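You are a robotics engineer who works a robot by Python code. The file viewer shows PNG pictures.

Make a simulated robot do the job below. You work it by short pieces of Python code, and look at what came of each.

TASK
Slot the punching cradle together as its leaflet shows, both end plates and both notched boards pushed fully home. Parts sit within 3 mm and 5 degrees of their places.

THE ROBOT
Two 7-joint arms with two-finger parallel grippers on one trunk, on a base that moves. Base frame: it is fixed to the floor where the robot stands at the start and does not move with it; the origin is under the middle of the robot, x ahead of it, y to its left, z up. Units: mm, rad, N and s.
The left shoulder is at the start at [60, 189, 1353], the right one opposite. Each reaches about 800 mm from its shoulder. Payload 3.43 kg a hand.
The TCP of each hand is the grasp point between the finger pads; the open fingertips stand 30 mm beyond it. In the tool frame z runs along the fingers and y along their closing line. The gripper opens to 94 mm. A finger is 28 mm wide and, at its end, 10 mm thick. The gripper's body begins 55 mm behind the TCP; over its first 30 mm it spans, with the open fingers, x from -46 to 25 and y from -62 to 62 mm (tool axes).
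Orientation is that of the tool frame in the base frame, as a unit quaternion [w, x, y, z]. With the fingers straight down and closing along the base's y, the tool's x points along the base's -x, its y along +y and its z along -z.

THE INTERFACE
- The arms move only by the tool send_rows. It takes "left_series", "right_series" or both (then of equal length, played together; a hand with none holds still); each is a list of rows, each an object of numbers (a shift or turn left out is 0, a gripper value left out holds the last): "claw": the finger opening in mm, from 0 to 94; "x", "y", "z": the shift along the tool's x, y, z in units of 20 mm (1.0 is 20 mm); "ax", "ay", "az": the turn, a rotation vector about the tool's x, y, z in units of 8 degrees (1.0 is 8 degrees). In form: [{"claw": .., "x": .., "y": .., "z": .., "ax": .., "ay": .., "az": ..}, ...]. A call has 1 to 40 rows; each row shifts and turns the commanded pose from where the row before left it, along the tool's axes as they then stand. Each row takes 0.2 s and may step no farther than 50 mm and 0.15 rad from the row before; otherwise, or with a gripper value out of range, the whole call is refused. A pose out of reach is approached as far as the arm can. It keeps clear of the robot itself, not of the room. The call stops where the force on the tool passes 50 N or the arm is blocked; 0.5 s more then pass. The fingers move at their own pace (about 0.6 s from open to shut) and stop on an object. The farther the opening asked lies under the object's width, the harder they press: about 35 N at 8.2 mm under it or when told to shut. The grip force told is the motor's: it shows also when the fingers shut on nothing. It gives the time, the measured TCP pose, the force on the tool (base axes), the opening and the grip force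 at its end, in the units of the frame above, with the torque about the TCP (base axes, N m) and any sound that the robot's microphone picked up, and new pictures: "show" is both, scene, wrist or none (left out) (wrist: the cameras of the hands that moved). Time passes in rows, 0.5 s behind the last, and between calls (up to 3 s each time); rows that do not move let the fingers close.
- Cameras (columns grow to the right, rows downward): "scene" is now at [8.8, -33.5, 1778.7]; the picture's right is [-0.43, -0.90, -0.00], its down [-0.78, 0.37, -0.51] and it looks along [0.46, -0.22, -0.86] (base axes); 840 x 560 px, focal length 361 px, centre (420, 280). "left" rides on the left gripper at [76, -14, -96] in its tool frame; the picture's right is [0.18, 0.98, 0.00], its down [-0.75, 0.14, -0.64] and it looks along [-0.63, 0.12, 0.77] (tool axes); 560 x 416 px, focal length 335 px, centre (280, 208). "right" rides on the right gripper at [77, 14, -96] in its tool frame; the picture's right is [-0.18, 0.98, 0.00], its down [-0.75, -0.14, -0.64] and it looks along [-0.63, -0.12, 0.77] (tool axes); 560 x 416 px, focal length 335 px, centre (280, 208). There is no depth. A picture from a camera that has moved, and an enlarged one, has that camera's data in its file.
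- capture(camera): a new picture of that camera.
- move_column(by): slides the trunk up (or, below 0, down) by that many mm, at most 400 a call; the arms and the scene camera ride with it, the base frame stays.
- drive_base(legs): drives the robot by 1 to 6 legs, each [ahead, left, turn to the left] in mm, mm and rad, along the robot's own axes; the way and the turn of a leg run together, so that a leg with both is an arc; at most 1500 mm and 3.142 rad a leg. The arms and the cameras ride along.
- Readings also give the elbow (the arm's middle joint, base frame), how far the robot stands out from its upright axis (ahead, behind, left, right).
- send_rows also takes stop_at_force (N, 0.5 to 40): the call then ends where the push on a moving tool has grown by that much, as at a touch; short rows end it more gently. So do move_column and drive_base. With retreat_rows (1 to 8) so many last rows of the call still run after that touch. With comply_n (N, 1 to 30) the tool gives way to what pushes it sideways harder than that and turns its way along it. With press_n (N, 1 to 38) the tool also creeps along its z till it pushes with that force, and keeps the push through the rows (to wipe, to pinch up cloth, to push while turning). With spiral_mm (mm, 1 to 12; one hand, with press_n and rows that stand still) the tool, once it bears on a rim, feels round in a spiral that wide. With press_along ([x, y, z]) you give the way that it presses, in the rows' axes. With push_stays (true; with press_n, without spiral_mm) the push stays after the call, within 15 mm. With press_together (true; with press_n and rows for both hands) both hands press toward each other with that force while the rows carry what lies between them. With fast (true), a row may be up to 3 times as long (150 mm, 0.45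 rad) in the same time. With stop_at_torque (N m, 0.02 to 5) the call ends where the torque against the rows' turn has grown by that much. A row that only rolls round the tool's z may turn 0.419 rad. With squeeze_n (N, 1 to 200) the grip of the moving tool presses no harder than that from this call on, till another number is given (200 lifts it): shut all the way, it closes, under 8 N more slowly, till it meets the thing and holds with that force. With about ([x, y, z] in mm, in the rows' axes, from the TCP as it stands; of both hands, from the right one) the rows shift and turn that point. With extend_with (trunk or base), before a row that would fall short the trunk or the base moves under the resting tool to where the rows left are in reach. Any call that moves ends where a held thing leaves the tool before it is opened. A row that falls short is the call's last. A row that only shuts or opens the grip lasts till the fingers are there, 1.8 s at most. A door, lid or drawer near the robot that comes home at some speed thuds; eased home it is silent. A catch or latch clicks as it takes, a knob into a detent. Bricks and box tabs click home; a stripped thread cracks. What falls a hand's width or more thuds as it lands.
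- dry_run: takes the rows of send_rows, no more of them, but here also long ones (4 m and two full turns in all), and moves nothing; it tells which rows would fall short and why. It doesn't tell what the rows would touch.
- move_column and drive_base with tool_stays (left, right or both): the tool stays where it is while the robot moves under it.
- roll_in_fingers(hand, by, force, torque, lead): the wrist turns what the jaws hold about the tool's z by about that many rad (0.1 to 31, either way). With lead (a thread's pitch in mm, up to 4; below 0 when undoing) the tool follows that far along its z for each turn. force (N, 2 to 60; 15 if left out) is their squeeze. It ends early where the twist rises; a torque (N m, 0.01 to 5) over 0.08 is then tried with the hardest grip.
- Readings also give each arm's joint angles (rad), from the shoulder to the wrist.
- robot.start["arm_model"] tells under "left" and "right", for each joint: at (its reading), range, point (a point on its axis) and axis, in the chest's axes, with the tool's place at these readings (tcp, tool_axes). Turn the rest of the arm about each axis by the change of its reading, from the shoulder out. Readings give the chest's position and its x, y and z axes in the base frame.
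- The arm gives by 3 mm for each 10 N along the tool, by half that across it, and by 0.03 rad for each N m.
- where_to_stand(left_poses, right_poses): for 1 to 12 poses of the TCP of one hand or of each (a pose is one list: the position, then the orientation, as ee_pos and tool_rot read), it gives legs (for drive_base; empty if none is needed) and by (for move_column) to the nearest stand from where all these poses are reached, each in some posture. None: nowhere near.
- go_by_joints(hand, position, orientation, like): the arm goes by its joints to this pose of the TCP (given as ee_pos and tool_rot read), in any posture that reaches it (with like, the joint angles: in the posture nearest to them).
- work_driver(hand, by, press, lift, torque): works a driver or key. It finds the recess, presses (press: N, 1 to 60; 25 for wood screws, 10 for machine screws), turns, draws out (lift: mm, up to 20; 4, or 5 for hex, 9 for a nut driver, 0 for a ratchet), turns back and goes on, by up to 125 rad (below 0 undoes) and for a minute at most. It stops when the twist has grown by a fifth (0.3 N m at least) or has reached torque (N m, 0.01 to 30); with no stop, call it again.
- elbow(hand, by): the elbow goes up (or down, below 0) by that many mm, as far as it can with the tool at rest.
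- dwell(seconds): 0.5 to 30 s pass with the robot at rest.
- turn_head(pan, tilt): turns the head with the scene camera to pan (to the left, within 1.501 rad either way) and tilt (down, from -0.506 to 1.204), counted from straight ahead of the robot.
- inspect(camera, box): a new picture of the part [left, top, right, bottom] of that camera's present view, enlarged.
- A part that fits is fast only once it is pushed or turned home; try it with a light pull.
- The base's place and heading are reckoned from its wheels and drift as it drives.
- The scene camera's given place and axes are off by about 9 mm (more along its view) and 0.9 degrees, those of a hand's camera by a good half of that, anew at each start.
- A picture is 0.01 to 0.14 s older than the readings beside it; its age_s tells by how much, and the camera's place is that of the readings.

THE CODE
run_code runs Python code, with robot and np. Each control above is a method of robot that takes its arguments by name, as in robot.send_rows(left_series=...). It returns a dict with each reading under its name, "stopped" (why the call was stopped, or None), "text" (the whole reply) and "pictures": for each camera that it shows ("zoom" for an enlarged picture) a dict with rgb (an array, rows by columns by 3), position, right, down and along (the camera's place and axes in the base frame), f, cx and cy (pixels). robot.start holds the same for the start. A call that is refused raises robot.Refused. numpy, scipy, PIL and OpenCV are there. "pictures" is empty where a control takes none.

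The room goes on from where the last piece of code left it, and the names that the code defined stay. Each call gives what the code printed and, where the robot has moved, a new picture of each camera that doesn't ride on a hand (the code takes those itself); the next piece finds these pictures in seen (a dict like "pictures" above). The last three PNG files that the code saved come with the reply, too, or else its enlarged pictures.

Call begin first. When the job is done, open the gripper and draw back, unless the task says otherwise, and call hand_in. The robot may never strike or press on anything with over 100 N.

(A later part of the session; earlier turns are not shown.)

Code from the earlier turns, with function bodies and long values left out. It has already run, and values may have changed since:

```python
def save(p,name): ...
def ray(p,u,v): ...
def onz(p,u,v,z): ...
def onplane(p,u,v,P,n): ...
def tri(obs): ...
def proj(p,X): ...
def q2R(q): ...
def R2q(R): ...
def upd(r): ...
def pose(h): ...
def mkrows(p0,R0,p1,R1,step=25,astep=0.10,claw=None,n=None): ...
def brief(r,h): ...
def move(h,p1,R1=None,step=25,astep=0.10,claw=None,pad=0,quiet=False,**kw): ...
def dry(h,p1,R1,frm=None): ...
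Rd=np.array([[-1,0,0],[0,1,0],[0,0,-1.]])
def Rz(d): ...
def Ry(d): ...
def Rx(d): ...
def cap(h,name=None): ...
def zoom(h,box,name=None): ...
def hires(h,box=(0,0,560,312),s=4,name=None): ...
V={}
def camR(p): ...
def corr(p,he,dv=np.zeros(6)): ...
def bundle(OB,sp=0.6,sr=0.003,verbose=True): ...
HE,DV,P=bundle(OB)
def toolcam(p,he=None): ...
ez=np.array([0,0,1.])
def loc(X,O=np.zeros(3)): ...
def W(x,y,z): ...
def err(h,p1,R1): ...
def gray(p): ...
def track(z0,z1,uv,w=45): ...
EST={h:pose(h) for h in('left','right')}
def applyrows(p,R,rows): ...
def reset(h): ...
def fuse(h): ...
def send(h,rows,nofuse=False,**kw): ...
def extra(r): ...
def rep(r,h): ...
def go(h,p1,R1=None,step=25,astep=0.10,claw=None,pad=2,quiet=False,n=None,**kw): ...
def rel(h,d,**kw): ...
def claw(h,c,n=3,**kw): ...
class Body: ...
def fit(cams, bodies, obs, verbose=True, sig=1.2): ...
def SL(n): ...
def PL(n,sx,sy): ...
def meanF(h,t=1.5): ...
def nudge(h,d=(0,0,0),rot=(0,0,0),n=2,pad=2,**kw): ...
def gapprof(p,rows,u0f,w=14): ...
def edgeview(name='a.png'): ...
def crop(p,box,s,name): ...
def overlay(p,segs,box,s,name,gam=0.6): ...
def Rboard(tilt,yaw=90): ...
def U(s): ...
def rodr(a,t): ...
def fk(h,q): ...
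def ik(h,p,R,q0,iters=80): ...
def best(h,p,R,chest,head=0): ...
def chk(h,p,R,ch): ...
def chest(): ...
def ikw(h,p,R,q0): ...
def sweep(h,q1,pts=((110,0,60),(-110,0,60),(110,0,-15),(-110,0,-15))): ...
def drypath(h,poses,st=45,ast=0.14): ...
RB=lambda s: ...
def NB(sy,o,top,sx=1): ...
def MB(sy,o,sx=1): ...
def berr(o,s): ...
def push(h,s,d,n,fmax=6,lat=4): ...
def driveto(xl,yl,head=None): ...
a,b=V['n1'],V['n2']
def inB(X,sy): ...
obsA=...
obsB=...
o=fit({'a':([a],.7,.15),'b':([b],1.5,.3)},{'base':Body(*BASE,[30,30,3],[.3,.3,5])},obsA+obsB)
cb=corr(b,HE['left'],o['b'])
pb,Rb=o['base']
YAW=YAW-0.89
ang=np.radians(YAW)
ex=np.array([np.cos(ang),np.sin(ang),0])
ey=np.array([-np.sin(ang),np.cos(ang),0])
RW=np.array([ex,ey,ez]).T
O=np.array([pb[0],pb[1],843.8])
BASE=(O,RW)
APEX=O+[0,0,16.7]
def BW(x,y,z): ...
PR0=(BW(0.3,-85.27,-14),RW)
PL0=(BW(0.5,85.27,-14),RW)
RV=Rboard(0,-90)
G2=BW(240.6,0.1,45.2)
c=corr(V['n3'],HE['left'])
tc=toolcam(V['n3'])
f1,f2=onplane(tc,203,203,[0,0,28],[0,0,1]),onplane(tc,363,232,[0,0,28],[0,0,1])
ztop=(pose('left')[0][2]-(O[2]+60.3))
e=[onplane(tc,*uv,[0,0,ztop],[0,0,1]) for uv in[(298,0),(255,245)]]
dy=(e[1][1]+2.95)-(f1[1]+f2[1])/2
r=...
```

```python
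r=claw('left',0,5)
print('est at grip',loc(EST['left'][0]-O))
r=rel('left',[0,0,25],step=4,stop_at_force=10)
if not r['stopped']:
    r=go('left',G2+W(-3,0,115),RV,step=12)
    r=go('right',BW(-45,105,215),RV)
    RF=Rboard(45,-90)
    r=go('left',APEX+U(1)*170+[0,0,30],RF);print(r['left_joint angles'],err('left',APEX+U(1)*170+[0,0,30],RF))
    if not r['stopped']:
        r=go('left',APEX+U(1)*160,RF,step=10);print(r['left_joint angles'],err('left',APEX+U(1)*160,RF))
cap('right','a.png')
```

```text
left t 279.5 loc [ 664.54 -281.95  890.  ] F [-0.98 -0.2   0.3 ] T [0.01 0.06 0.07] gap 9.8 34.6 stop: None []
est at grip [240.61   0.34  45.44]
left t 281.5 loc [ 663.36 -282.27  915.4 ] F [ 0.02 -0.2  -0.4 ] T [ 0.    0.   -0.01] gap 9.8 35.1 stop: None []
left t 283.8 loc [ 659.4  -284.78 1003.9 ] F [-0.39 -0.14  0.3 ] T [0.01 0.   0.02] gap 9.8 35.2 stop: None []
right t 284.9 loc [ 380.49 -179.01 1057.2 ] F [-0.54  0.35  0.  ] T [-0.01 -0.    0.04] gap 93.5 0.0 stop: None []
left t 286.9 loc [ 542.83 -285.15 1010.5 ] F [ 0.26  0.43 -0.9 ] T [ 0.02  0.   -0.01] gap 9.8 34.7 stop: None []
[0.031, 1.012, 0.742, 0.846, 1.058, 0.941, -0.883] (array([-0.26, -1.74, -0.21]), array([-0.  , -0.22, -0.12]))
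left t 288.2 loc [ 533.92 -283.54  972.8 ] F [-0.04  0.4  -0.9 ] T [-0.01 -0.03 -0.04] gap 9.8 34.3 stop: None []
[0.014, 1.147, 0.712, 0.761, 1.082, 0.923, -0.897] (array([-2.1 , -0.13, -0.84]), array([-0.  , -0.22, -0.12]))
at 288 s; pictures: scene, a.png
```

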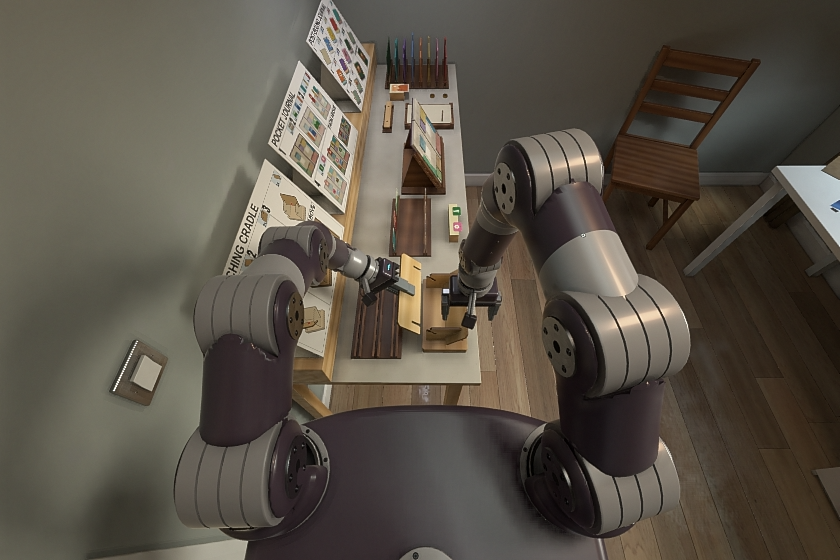

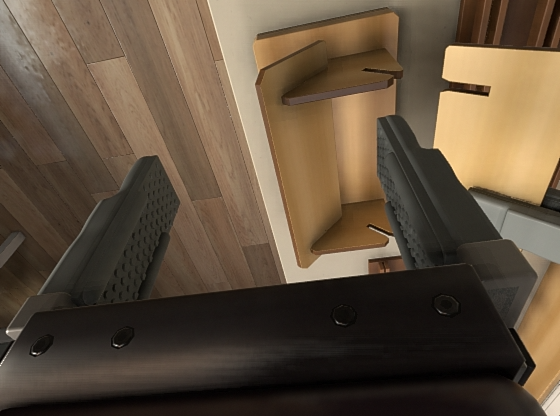

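```python
r=go('left',APEX+U(1)*138,RF,step=6,pad=3)
Re=Rz(YAW+15)@Rx(-25)@Rz(-90)@Rd
pe=BW(-15,215,175)
drypath('right',[(pe,Re)])
```

```text
left t 289.7 loc [ 521.1  -284.96  958.8 ] F [-0.82  0.12 -0.5 ] T [-0.03 -0.02  0.01] gap 9.8 34.9 stop: None []
4 every row is in reach
at 290 s; pictures: scene
```

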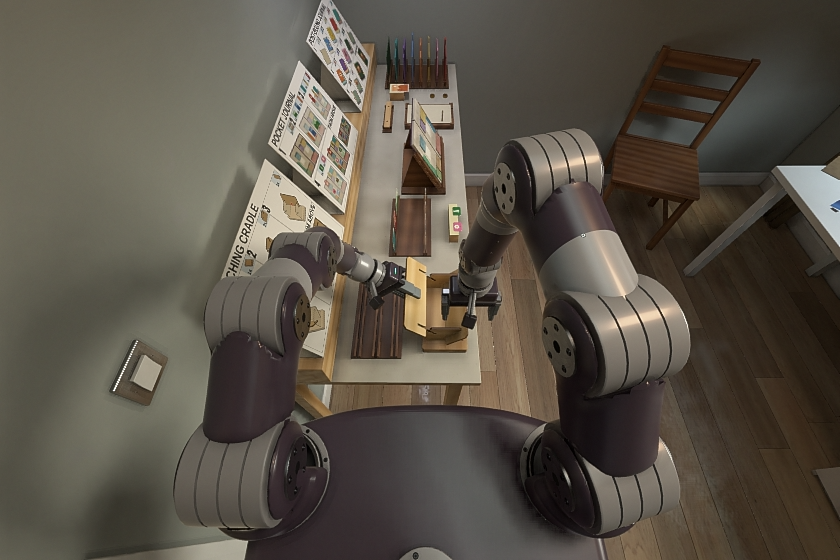

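```python
r=go('right',pe,Re,pad=3,stop_at_force=10);print(r['right_joint angles'])
V['e1']=hires('right',(140,0,420,312),4,'a.png')
Rt=Rz(YAW+25)@Rz(-90)@Rd
r=go('right',BW(-15,105,205),Rt,pad=3,stop_at_force=10);rep(r,'left')
V['e2']=hires('right',(140,0,420,312),4,'b.png')
```

```text
right t 296.0 loc [ 406.97  -68.35 1019.  ] F [-0.54 -0.66 -0.2 ] T [0.01 0.04 0.  ] gap 93.5 0.0 stop: None []
[-0.562, 0.768, 0.764, 2.091, 0.164, -0.906, 0.19]
right t 301.3 loc [ 408.97 -178.31 1048.8 ] F [ 0.08  0.21 -0.3 ] T [ 0.04 -0.01 -0.02] gap 93.5 0.1 stop: None []
left t 301.3 loc [ 521.21 -285.05  958.8 ] F [ 0.6   0.06 -0.5 ] T [ 0.02 -0.03  0.  ] gap 9.8 35.0 stop: None []
at 301 s; pictures: scene, a.png, b.png
```

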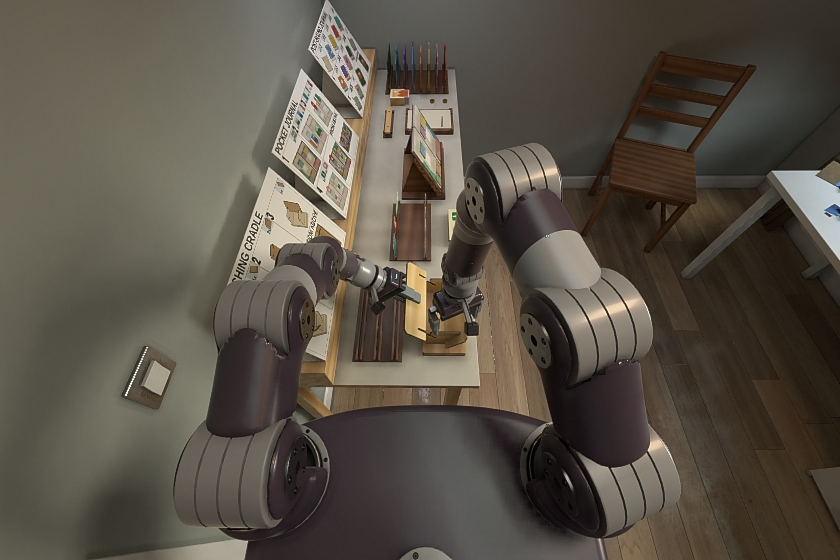

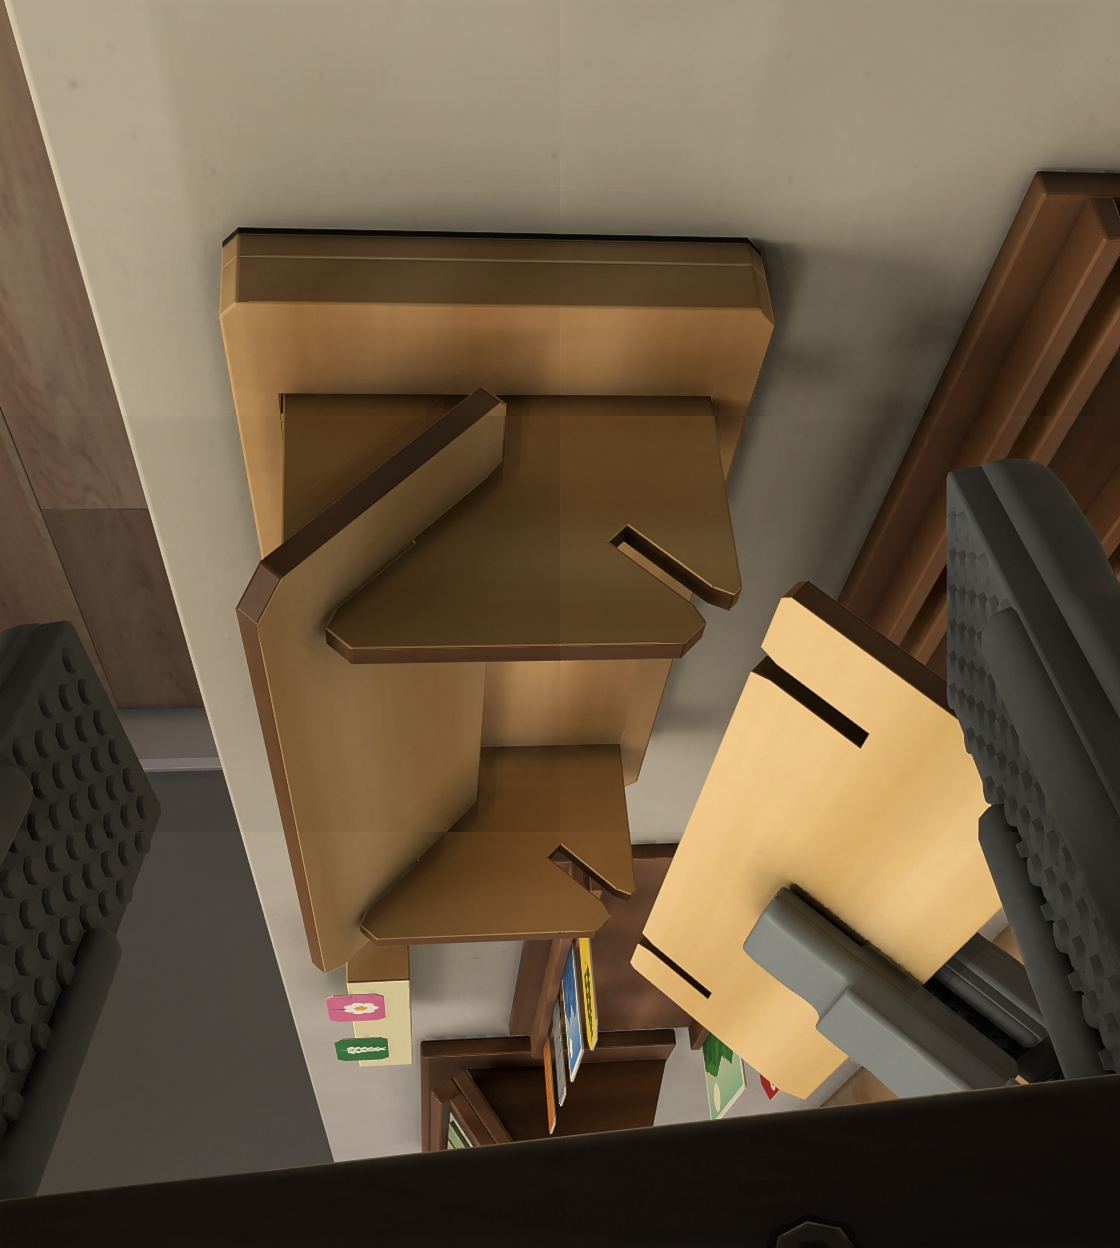

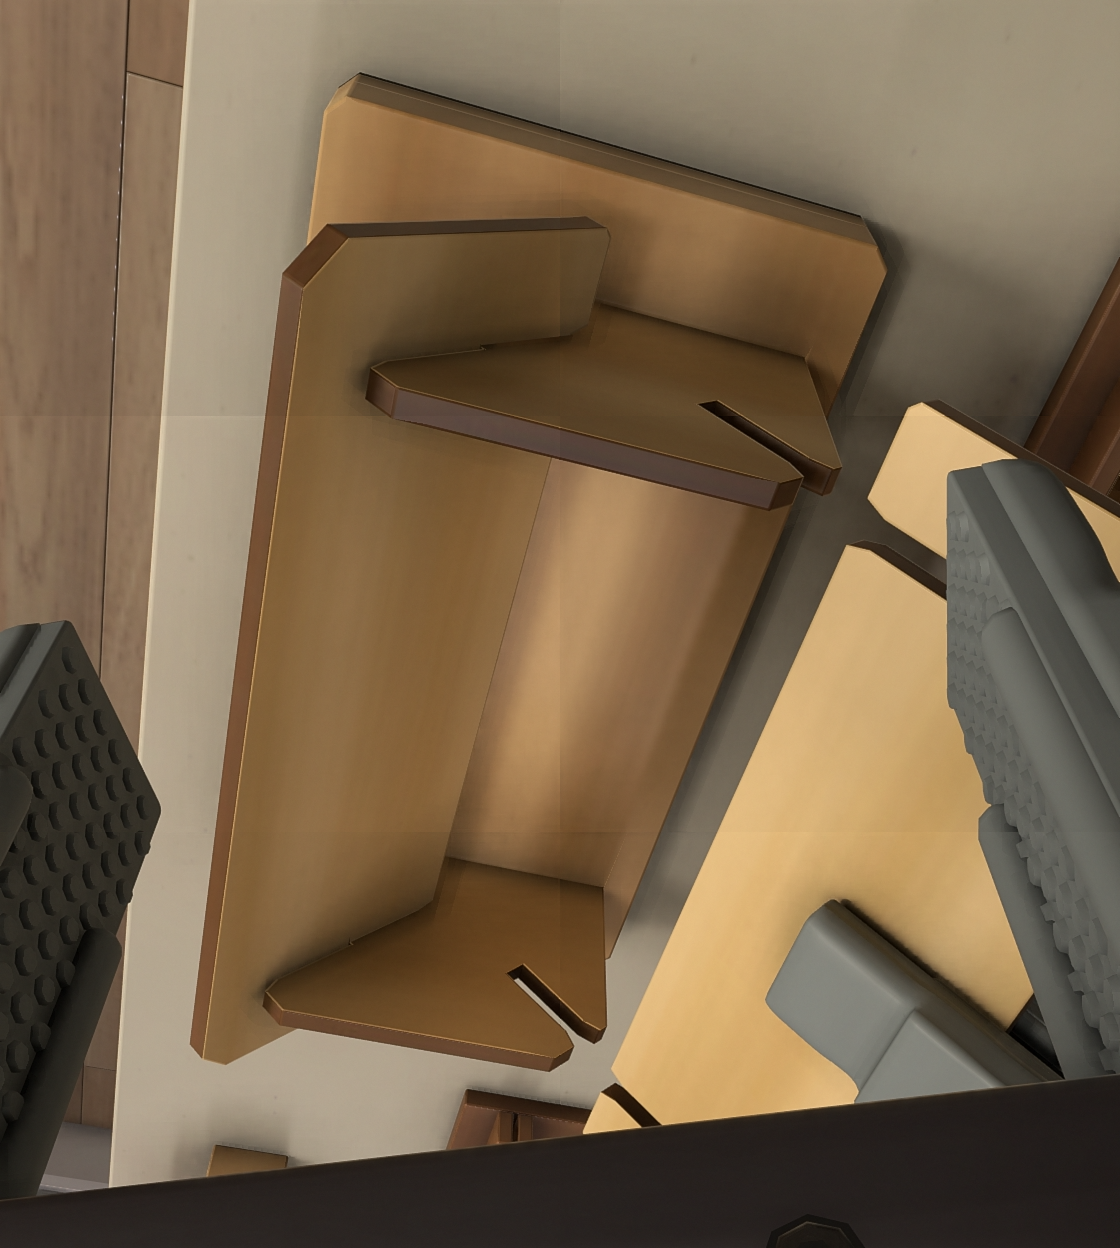

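```python
a,b=V['e1'],V['e2']
pB=EST['left'][0]-U(1)*60.2
obs=[(a,'base',(-62.1,111.1,0),(220,318)),(a,'base',(-57.9,115.3,0),(237,302)),(a,'base',(57.9,115.3,0),(760,308)),(a,'base',(62.1,111.1,0),(774,325)),(a,'base',(62.1,-111.1,0),(637,781)),
(a,'L',PL('l',1,1),(628,524)),(a,'L',PL('u',1,1),(609,542)),(a,'L',PL('k',-1,1),(326,627)),(a,'L',PL('k',1,1),(705,622)),(a,'L',PL('h',1,1),(742,586)),(a,'L',(51.1,2.95,14),(711,396)),(a,'L',(-51.1,2.95,14),(285,394)),
(a,'R',PL('l',1,1),(561,843)),(a,'R',PL('u',1,1),(547,856)),(a,'R',PL('k',-1,1),(361,921)),(a,'R',(51.1,2.95,14),(620,744)),
(a,'B',NB(1,1,1,-1),(869,734)),(a,'B',NB(1,-1,1,-1),(862,748)),(a,'B',NB(-1,-1,1,-1),(712,992)),(a,'B',NB(-1,1,1,-1),(709,998)),(a,'B',MB(1,1,-1),(762,646)),(a,'B',MB(1,-1,-1),(752,671)),(a,'B',MB(-1,-1,-1),(642,934)),(a,'B',MB(-1,1,-1),(637,946)),
(a,'N',(2.95,110.2,67.1),(280,577)),(a,'N',(2.95,102.1,75.3),(257,624)),(a,'N',(-2.95,110.2,67.1),(261,561)),(a,'N',(-2.95,102.1,75.3),(236,608)),(a,'N',(2.95,-102.1,75.3),(324,971)),(a,'N',((2.95,0,0),(2.95,9,0)),(486,664)),(a,'N',((2.95,0,0),(2.95,9,0)),(481,745)),
(b,'base',(-62.1,111.1,0),(325,112)),(b,'base',(-57.9,115.3,0),(347,97)),(b,'base',(57.9,115.3,0),(876,245)),(b,'base',(62.1,111.1,0),(887,271)),(b,'base',(62.1,-111.1,0),(610,957)),
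(b,'L',PL('l',1,1),(718,400)),(b,'L',PL('u',1,1),(697,404)),(b,'L',PL('k',-1,1),(370,367)),(b,'L',PL('k',1,1),(803,477)),(b,'L',PL('h',1,1),(842,468)),(b,'L',(51.1,2.95,14),(806,358)),
(b,'R',PL('l',1,1),(523,963)),(b,'R',PL('u',1,1),(506,973)),(b,'R',PL('k',-1,1),(264,990)),(b,'R',(51.1,2.95,14),(603,887)),
(b,'B',MB(1,1,-1),(867,498)),(b,'B',MB(1,-1,-1),(846,546)),(b,'B',MB(-1,-1,-1),(612,1070)),(b,'B',MB(-1,1,-1),(602,1092)),
(b,'N',(2.95,110.2,67.1),(347,237)),(b,'N',(2.95,102.1,75.3),(302,288)),(b,'N',(-2.95,110.2,67.1),(328,224)),(b,'N',(-2.95,102.1,75.3),(282,273)),(b,'N',(2.95,-102.1,75.3),(203,1059)),(b,'N',(-2.95,-102.1,75.3),(190,1042)),(b,'N',((2.95,0,0),(2.95,9,0)),(551,460)),(b,'N',((2.95,0,0),(2.95,9,0)),(446,856))]
print(loc(pB-O))
o=fit({'a':([a],3,.5),'b':([b],3,.5)},{'base':Body(*BASE,.1,0.02),'R':Body(*PR0,[1,.3,.5],[2,.3,.3]),'L':Body(*PL0,[1,.3,.5],[2,.3,.3]),'B':Body(pB,RB(1),2,0.5),'N':Body(APEX+U(-1)*4.5,RB(-1),3,3)},obs)
berr(o,1);print('near board');berr(dict(o,B=o['N']),-1)
```

```text
[55.14 -0.31 71.86]
cam a [ 0.61 -1.37  0.85] [-0.04  0.14 -0.05]
cam b [ 0.8  -1.24  0.83] [ 0.04  0.17 -0.01]
base [ 422.88 -283.42  843.81] rot [-0.  0.  0.] sd [0.1 0.1 0.1] [0.02 0.02 0.02]
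R [ 423.46 -368.68  829.68] rot [-0.06 -0.11 -0.01] sd [0.33 0.28 0.41] [0.53 0.23 0.26]
L [ 423.66 -198.03  829.67] rot [ 0.42 -0.09  0.04] sd [0.22 0.24 0.3 ] [0.25 0.19 0.17]
B [ 477.58 -283.8   915.3 ] rot [ 0.07  0.09 -0.41] sd [0.34 0.56 0.46] [0.17 0.41 0.12]
N [ 420.29 -283.34  863.25] rot [ 0.03 -0.14  0.05] sd [0.25 0.38 0.4 ] [0.16 0.28 0.1 ]
rms 1.26 [('R', (361, 921), array([-1.86,  1.85])), ('B', (846, 546), array([-0.55,  2.74])), ('B', (602, 1092), array([-1.65,  2.54]))]
R along 76.63 normal -0.88 y -0.45
L along 77.5 normal -0.33 y -0.11
tilt [ 0.07  0.09 -0.41]
near board
R along 4.15 normal -0.15 y 0.0
L along 4.47 normal -0.33 y 0.36
tilt [ 0.03 -0.14  0.05]
at 301 s; pictures: none, as the robot has not moved
```

```python
nudge('left',(0.42,0.3,-0.42),(-0.07,0,0.38),n=2,pad=2)
r=send('left',[{'z':2/20}]*19+[{}]*2,nofuse=True,stop_at_force=4);rep(r,'left');print(r['left_joint angles'])
V['e3']=hires('right',(240,52,380,312),4,'b.png')
```

```text
(0.42, 0.3, -0.42) (-0.07, 0, 0.38) left t 302.2 loc [ 521.42 -285.13  958.6 ] F [-0.2  -0.02 -1.2 ] T [ 0.04  0.03 -0.02] gap 9.8 35.4 stop: None []
left t 306.6 loc [ 494.18 -283.19  931.5 ] F [-0.92  0.11 -1.1 ] T [-0.02 -0.    0.  ] gap 9.8 35.0 stop: None []
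[-0.077, 1.449, 0.586, 0.572, 1.14, 0.885, -0.853]
at 307 s; pictures: scene, b.png
```

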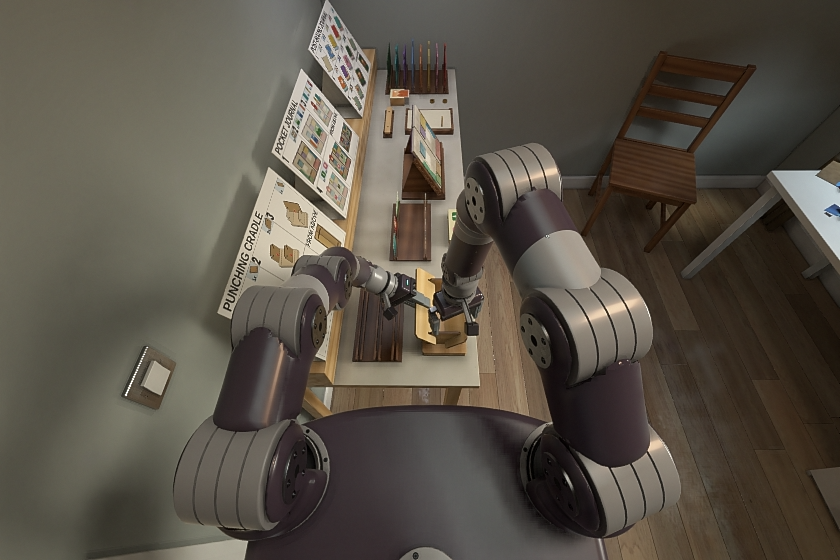

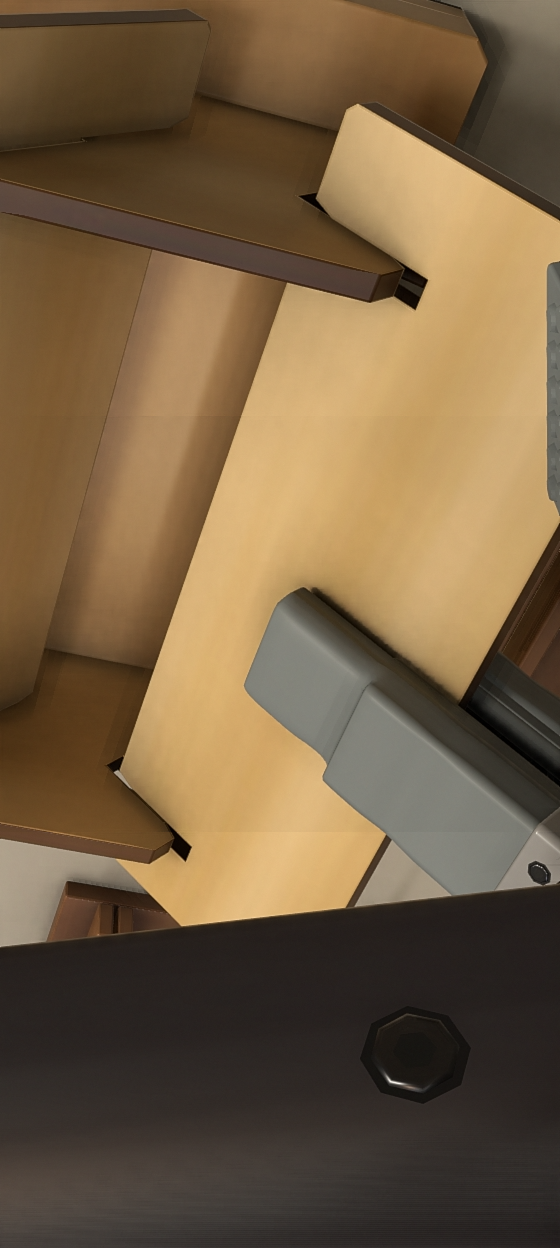

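```python
r=push('left',1,3,14)
print(r['left_joint angles'])
V['e4']=hires('right',(140,0,420,312),4,'b.png')
```

```text
t 97.7 cmd 97.2 n 1.4 y -0.4 F(along,n,y) [-0.85  0.   -0.06] Ttool [-0.01  0.    0.01] None []
t 93.2 cmd 94.2 n 1.4 y -0.2 F(along,n,y) [-0.52  0.61  0.31] Ttool [ 0.01  0.01 -0.04] None []
t 91.0 cmd 91.2 n -0.1 y 0.8 F(along,n,y) [0.07 1.49 0.01] Ttool [-0.    0.01  0.03] None []
t 87.5 cmd 88.2 n 0.1 y -1.2 F(along,n,y) [ 0.35 -0.07  0.02] Ttool [-0.02  0.02  0.04] None []
t 85.2 cmd 85.2 n 0.6 y 0.9 F(along,n,y) [-0.11  0.74 -1.46] Ttool [-0.02  0.01  0.02] None []
t 83.3 cmd 82.2 n -0.3 y 0.1 F(along,n,y) [-0.29  1.26  0.17] Ttool [-0.01 -0.02  0.01] None []
t 80.1 cmd 79.2 n -0.1 y 0.2 F(along,n,y) [-0.58  0.13 -0.84] Ttool [-0.02  0.02  0.01] None []
t 76.1 cmd 76.2 n 1.0 y -0.6 F(along,n,y) [0.35 0.06 0.13] Ttool [-0.    0.01  0.01] None []
t 73.7 cmd 73.2 n 1.0 y 0.7 F(along,n,y) [-0.66 -0.09  0.25] Ttool [-0.01  0.02  0.01] None []
t 69.8 cmd 70.2 n 0.2 y -0.1 F(along,n,y) [-0.23  0.34  0.21] Ttool [-0.04  0.02  0.03] None []
t 68.3 cmd 67.2 n 0.3 y 0.4 F(along,n,y) [0.2  1.05 0.19] Ttool [-0.   -0.01  0.01] None []
t 65.4 cmd 64.2 n -0.0 y -0.6 F(along,n,y) [ 1.   -0.84 -0.09] Ttool [ 0.04 -0.13  0.06] None []
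t 65.2 cmd 61.2 n -0.4 y -1.4 F(along,n,y) [ 9.63 -1.68  0.07] Ttool [ 0.05  0.1  -0.01] None []
[-0.133, 1.611, 0.478, 0.478, 1.154, 0.876, -0.796]
at 321 s; pictures: scene, b.png
```

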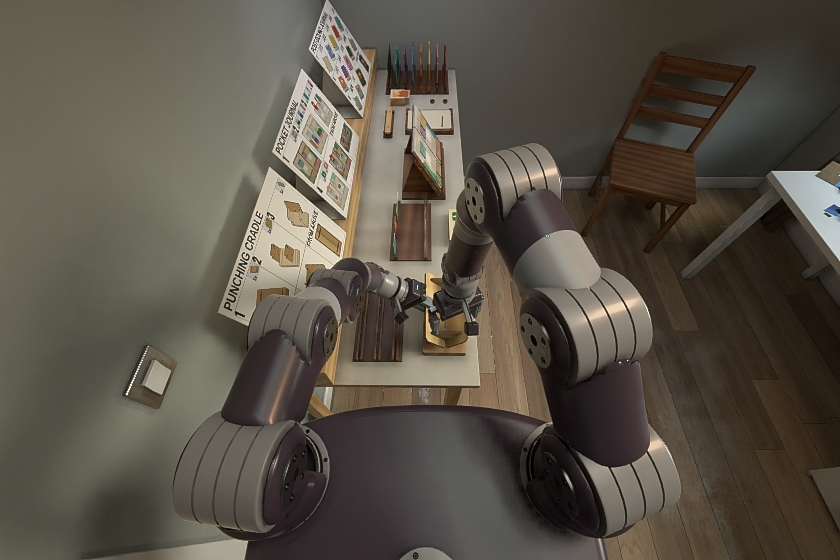

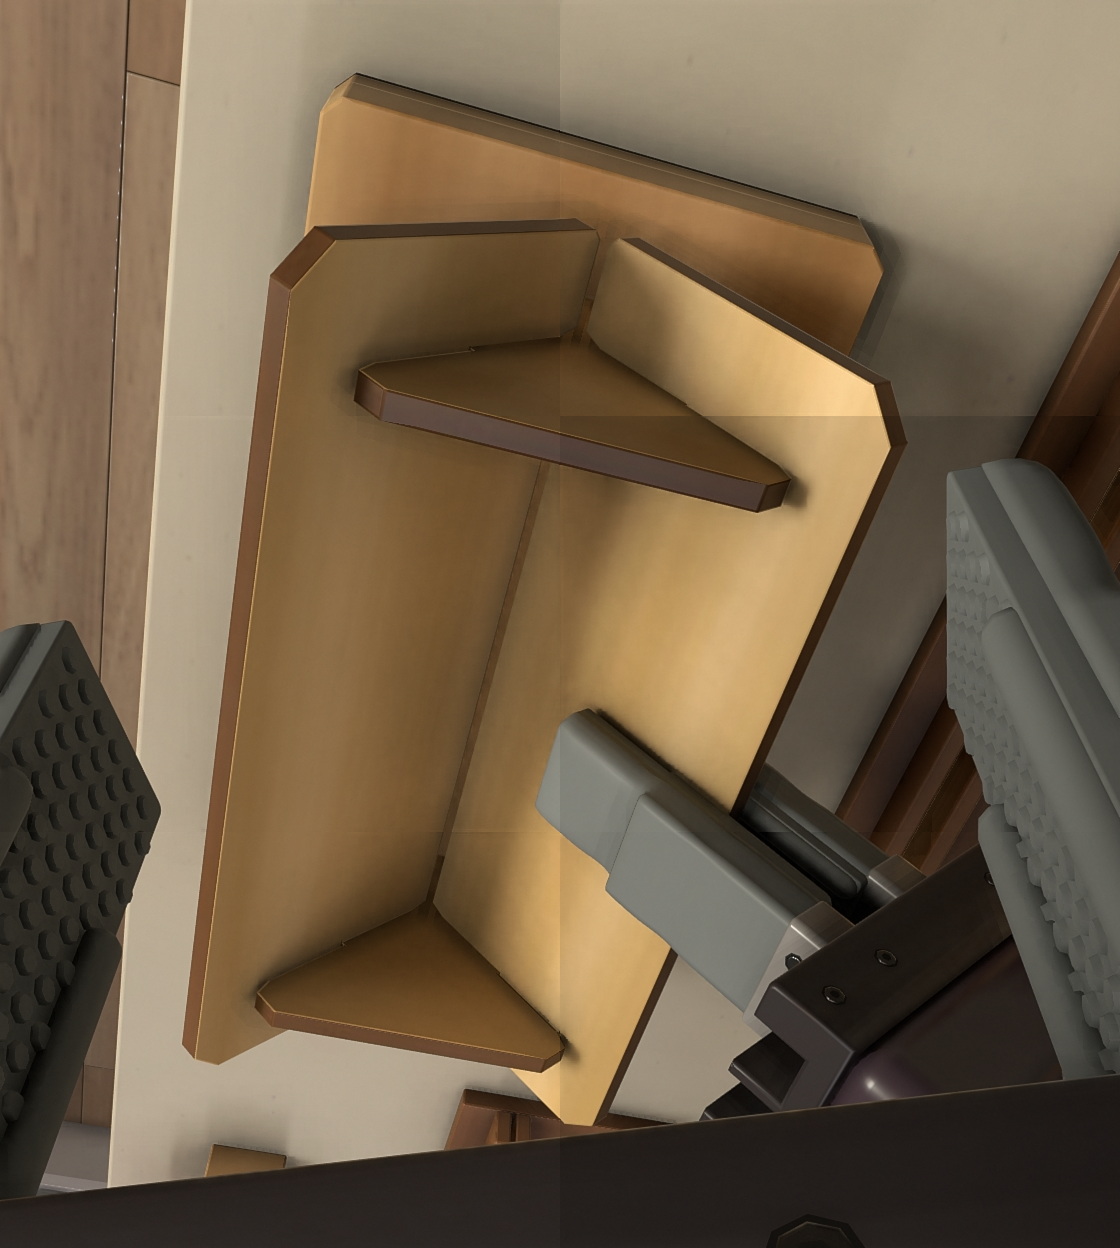

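```python
r=nudge('left',(2.3,0,2.3),n=3,pad=3)
r=claw('left',26,4)
r=send('left',[{'z':-6/20}]*15+[{}]*2,stop_at_force=5);rep(r,'left')
r=go('left',W(620,-200,1100),RV)
r=go('right',BW(-10,100,215),Rz(YAW+10)@Rz(-90)@Rd,pad=3)
V['f1']=hires('right',(140,0,420,312),4,'a.png')
r=go('right',BW(-10,215,175),Rz(YAW+10)@Rx(-25)@Rz(-90)@Rd,pad=3,stop_at_force=10)
V['f2']=hires('right',(140,0,420,312),4,'b.png')
```

```text
(2.3, 0, 2.3) (0, 0, 0) left t 322.2 loc [ 468.77 -284.38  906.9 ] F [ 3.24 -0.27  3.2 ] T [ 0.07  0.01 -0.1 ] gap 9.8 35.2 stop: None []
left t 324.6 loc [ 469.3  -283.72  906.4 ] F [-0.05  0.5   0.1 ] T [-0.01 -0.04  0.02] gap 25.6 0.2 stop: None []
left t 328.7 loc [ 534.04 -282.73  969.6 ] F [ 0.88 -0.71  1.3 ] T [-0.01 -0.03 -0.01] gap 25.6 0.0 stop: None []
left t 331.0 loc [ 619.91 -200.46 1099.8 ] F [ 0.29  0.13 -0.6 ] T [ 0.    0.   -0.02] gap 25.6 0.2 stop: None []
right t 332.2 loc [ 412.92 -182.53 1058.8 ] F [ 0.69  0.17 -0.1 ] T [ 0.02 -0.03 -0.01] gap 93.5 0.0 stop: None []
right t 338.8 loc [ 414.22  -68.51 1017.6 ] F [-0.28  0.78  0.7 ] T [0.04 0.   0.02] gap 93.5 0.2 stop: None []
at 339 s; pictures: scene, a.png, b.png
```

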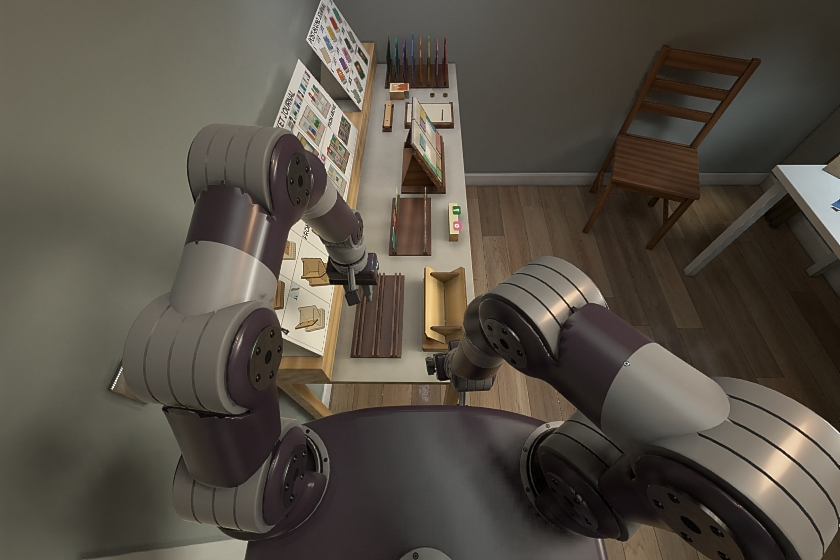

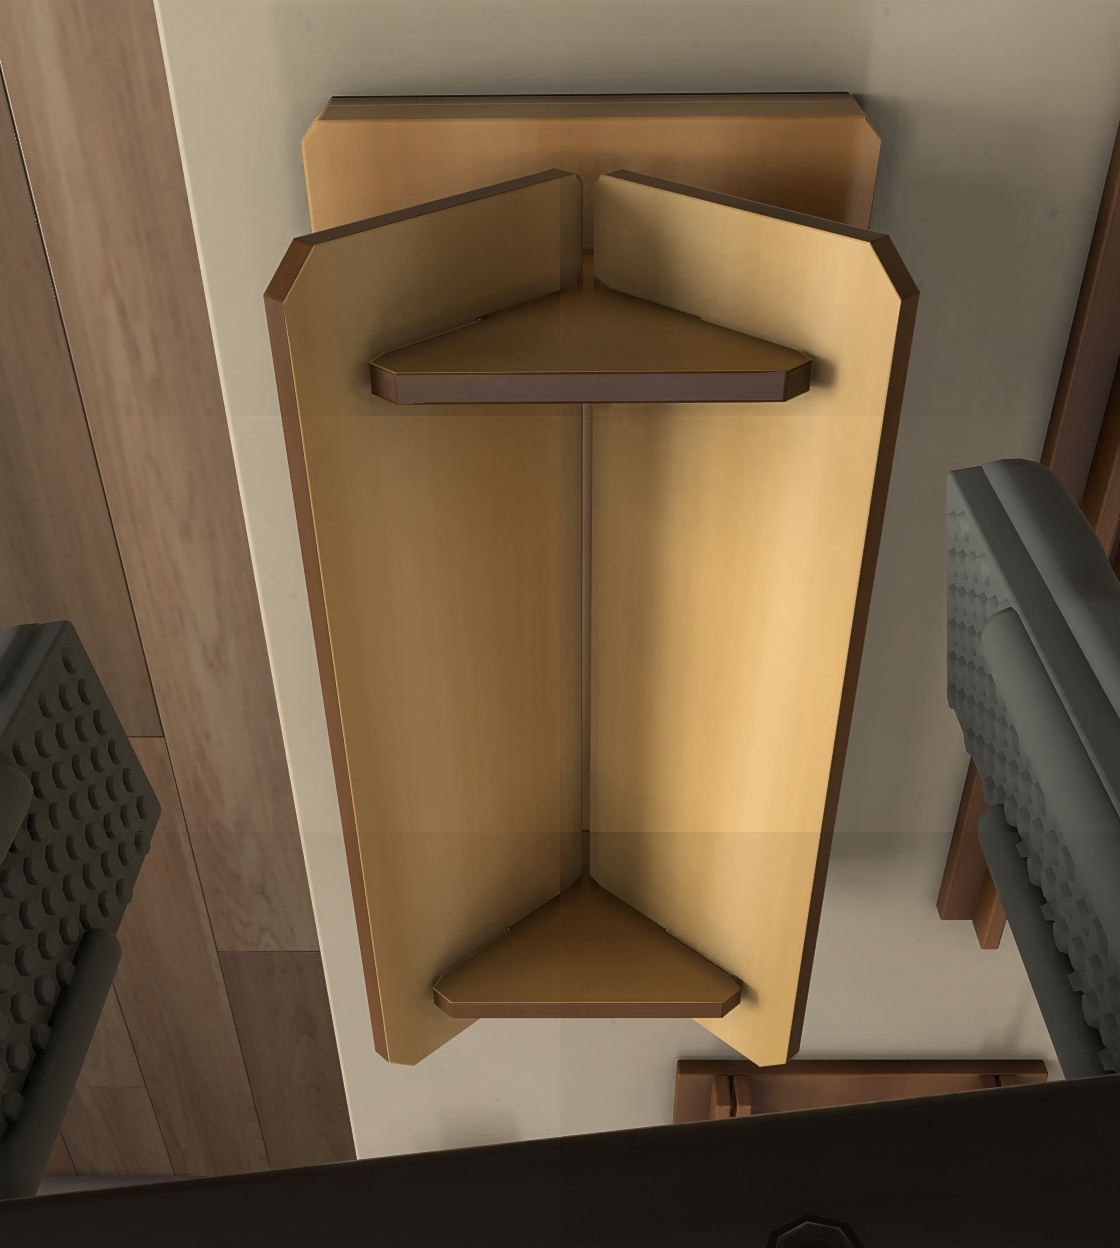

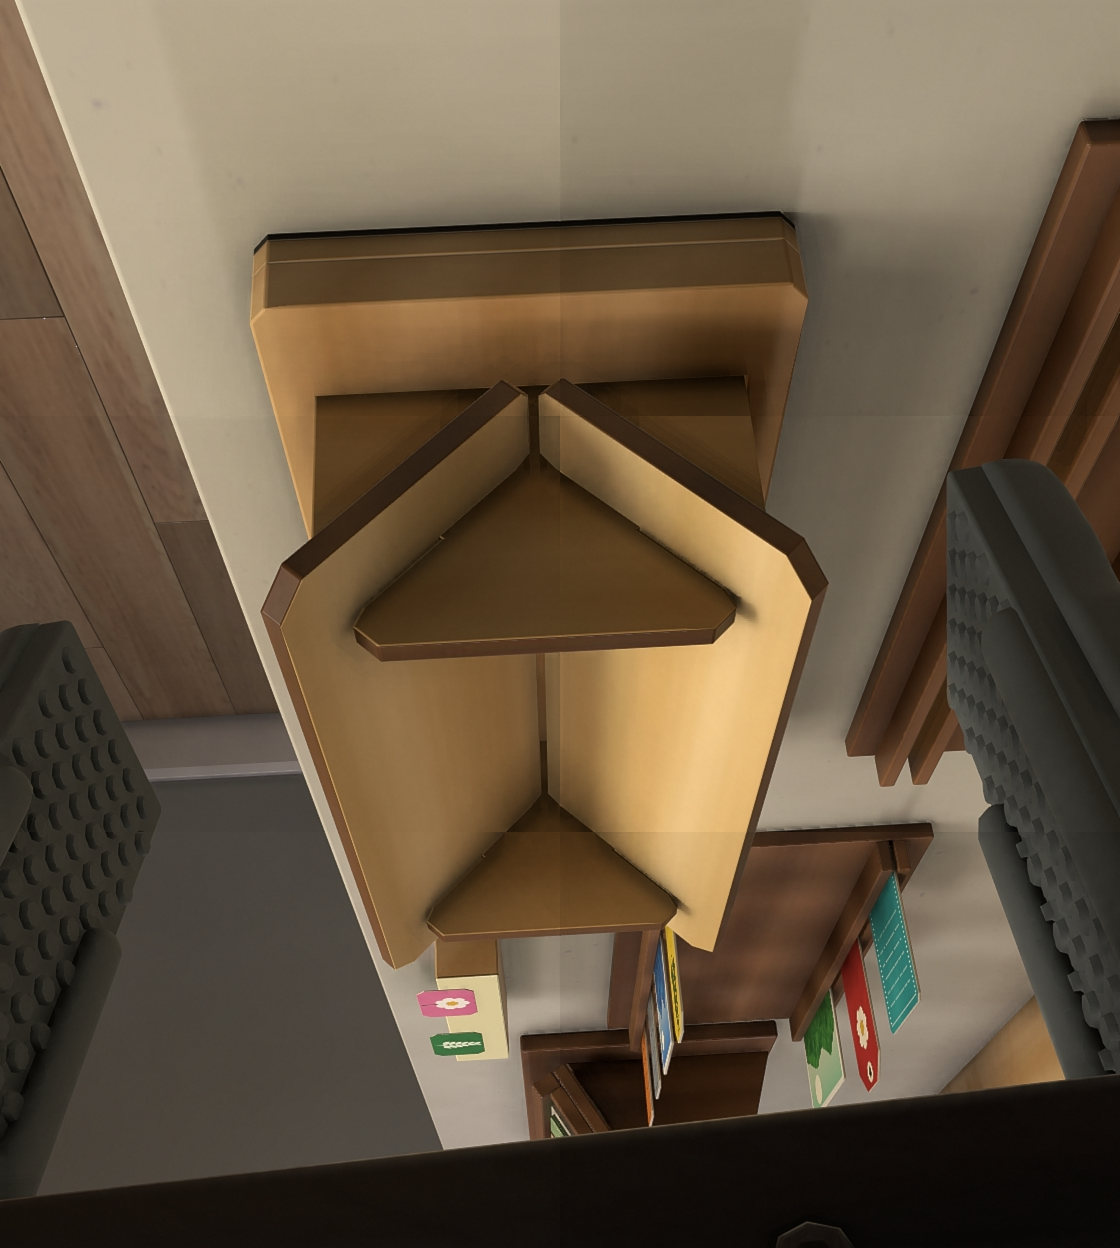

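```python
a,b=V['f1'],V['f2']
obs=[(a,'base',(-62.1,111.1,0),(302,142)),(a,'base',(-57.9,115.3,0),(319,120)),(a,'base',(57.9,115.3,0),(864,116)),(a,'base',(62.1,111.1,0),(881,139)),
(a,'L',PL('k',-1,1),(370,362)),(a,'L',PL('k',1,1),(812,359)),(a,'L',PL('t',-1,-1),(398,404)),(a,'L',PL('t',1,-1),(785,401)),(a,'R',PL('k',-1,1),(433,988)),(a,'R',PL('k',1,1),(742,988)),(a,'R',PL('t',-1,-1),(452,1017)),(a,'R',PL('t',1,-1),(722,1017)),
(a,'N',(2.95,110.2,67.1),(314,244)),(a,'N',(2.95,102.1,75.3),(283,303)),(a,'N',(-2.95,110.2,67.1),(294,237)),(a,'N',(-2.95,102.1,75.3),(263,295)),(a,'N',(2.95,-102.1,75.3),(388,1063)),(a,'N',((2.95,0,0),(2.95,9,0)),(582,410)),(a,'N',((2.95,0,0),(2.95,9,0)),(582,825)),
(a,'B',(-2.95,110.2,67.1),(870,241)),(a,'B',(-2.95,102.1,75.3),(900,301)),(a,'B',(2.95,110.2,67.1),(889,234)),(a,'B',(2.95,102.1,75.3),(920,292)),(a,'B',(-2.95,-102.1,75.3),(786,1063)),(a,'B',((-2.95,0,0),(-2.95,9,0)),(593,410)),(a,'B',((-2.95,0,0),(-2.95,9,0)),(590,825)),
(b,'base',(-62.1,111.1,0),(251,324)),(b,'base',(-57.9,115.3,0),(266,308)),(b,'base',(57.9,115.3,0),(793,283)),(b,'base',(62.1,111.1,0),(808,299)),(b,'L',(-51.1,2.95,14),(317,396)),(b,'L',(51.1,2.95,14),(745,376)),
(b,'L',PL('k',-1,1),(355,626)),(b,'L',PL('k',1,1),(736,604)),(b,'L',PL('t',-1,-1),(381,661)),(b,'L',PL('t',1,-1),(714,643)),(b,'R',PL('k',-1,1),(427,918)),(b,'R',PL('k',1,1),(677,906)),
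(b,'N',(2.95,110.2,67.1),(301,579)),(b,'N',(2.95,102.1,75.3),(281,626)),(b,'N',(-2.95,110.2,67.1),(282,564)),(b,'N',(-2.95,102.1,75.3),(261,611)),(b,'N',(2.95,-102.1,75.3),(394,969)),(b,'N',((2.95,0,0),(2.95,9,0)),(537,660)),(b,'N',((2.95,0,0),(2.95,9,0)),(540,740)),
(b,'B',(-2.95,110.2,67.1),(787,554)),(b,'B',(-2.95,102.1,75.3),(811,599)),(b,'B',(2.95,110.2,67.1),(804,537)),(b,'B',(2.95,102.1,75.3),(829,582)),(b,'B',(-2.95,-102.1,75.3),(713,951)),(b,'B',((-2.95,0,0),(-2.95,9,0)),(545,660)),(b,'B',((-2.95,0,0),(-2.95,9,0)),(547,740))]
print('base',loc(O))
o=fit({'a':([a],2,.15),'b':([b],2,.15)},{'base':Body(*BASE,.1,0.02),'R':Body(*PR0,[2,.5,3],[3,2,1]),'L':Body(*PL0,[2,.5,3],[3,2,1]),'B':Body(APEX+U(1)*4.5,RB(1),3,3),'N':Body(APEX+U(-1)*4.5,RB(-1),3,3)},obs)
berr(o,1);berr(dict(o,B=o['N']),-1)
r=go('right',BW(-10,130,230),Rz(YAW+10)@Rz(-90)@Rd)
r=go('right',BW(-130,140,260),RV)
r=go('left',W(640,-150,1120),RV,claw=94,pad=4)
r=upd(robot.dwell(seconds=2))
zoom('scene',[330,230,510,400],'a.png')
```

```text
base [ 422.89 -283.41  843.8 ]
cam a [ 0.13 -1.1   1.18] [0.09 0.01 0.07]
cam b [-0.14 -1.15  0.53] [-0.17  0.11  0.14]
base [ 422.89 -283.4   843.8 ] rot [-0. -0. -0.] sd [0.1 0.1 0.1] [0.02 0.02 0.02]
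R [ 423.17 -368.69  829.42] rot [ 0.6  -0.64  0.42] sd [0.81 0.5  0.8 ] [0.65 0.58 0.73]
L [ 422.55 -198.2   829.58] rot [ 0.18 -0.21  0.18] sd [0.27 0.37 0.39] [0.28 0.22 0.2 ]
B [ 425.54 -283.79  863.57] rot [-0.18 -0.01  0.01] sd [0.27 0.35 0.51] [0.19 0.28 0.12]
N [ 418.98 -283.49  863.7 ] rot [-0.15 -0.21  0.04] sd [0.27 0.35 0.51] [0.2  0.28 0.12]
rms 0.84 []
R along 4.56 normal -0.71 y 0.21
L along 4.32 normal 0.05 y -0.15
tilt [-0.18 -0.01  0.01]
R along 5.37 normal 0.01 y 0.51
L along 4.74 normal -0.24 y 0.14
tilt [-0.15 -0.21  0.04]
  (est reset [ 1.67 15.63 -8.9 ] [-5.09 -0.59  0.14] )
right t 340.5 loc [ 412.95 -137.7  1064.9 ] F [1.19 0.12 0.  ] T [ 0.    0.   -0.02] gap 93.5 0.0 stop: None ["right hand out of reach, approached as far as the arm can: row 5 (row 5: the arm can't take that pose from this posture; short by 20.0 mm and 0.087 rad)"]
  (est reset [-1.77  2.27 -2.6 ] [-1.33 -2.28 -0.16] )
right t 344.5 loc [ 290.89 -141.34 1101.2 ] F [-0.05 -0.51  0.2 ] T [-0.01 -0.    0.03] gap 93.5 0.0 stop: None []
left t 346.0 loc [ 638.62 -147.49 1119.8 ] F [-0.16  0.59 -1.4 ] T [-0.05 -0.01 -0.01] gap 93.9 0.0 stop: None []
at 348 s; pictures: scene, a.png
```

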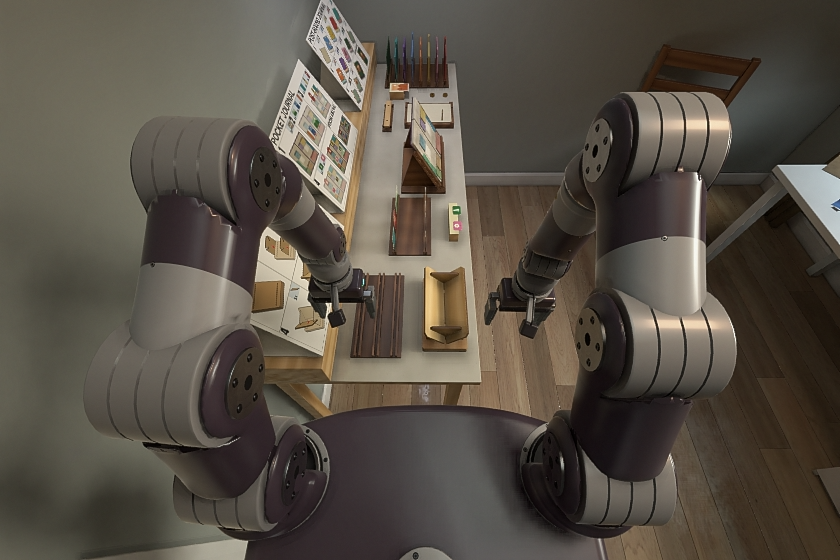

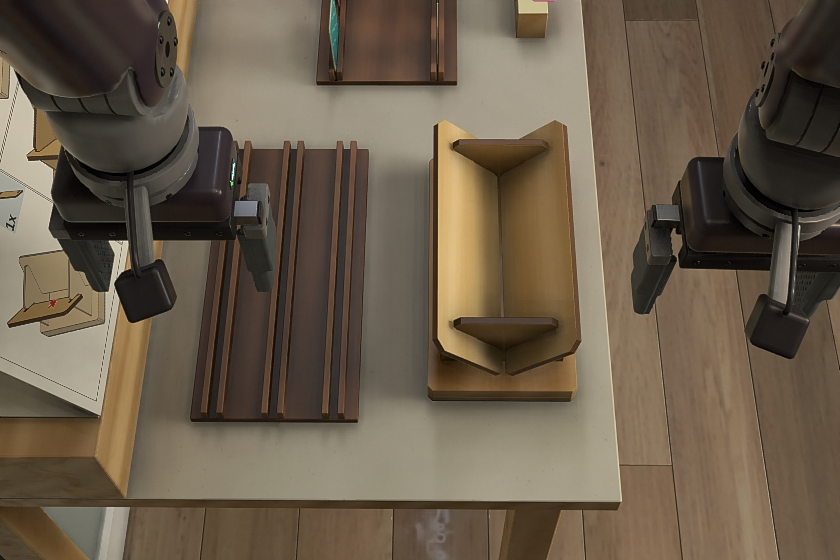

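Request:
hand_in()

```text
Handed in.
```

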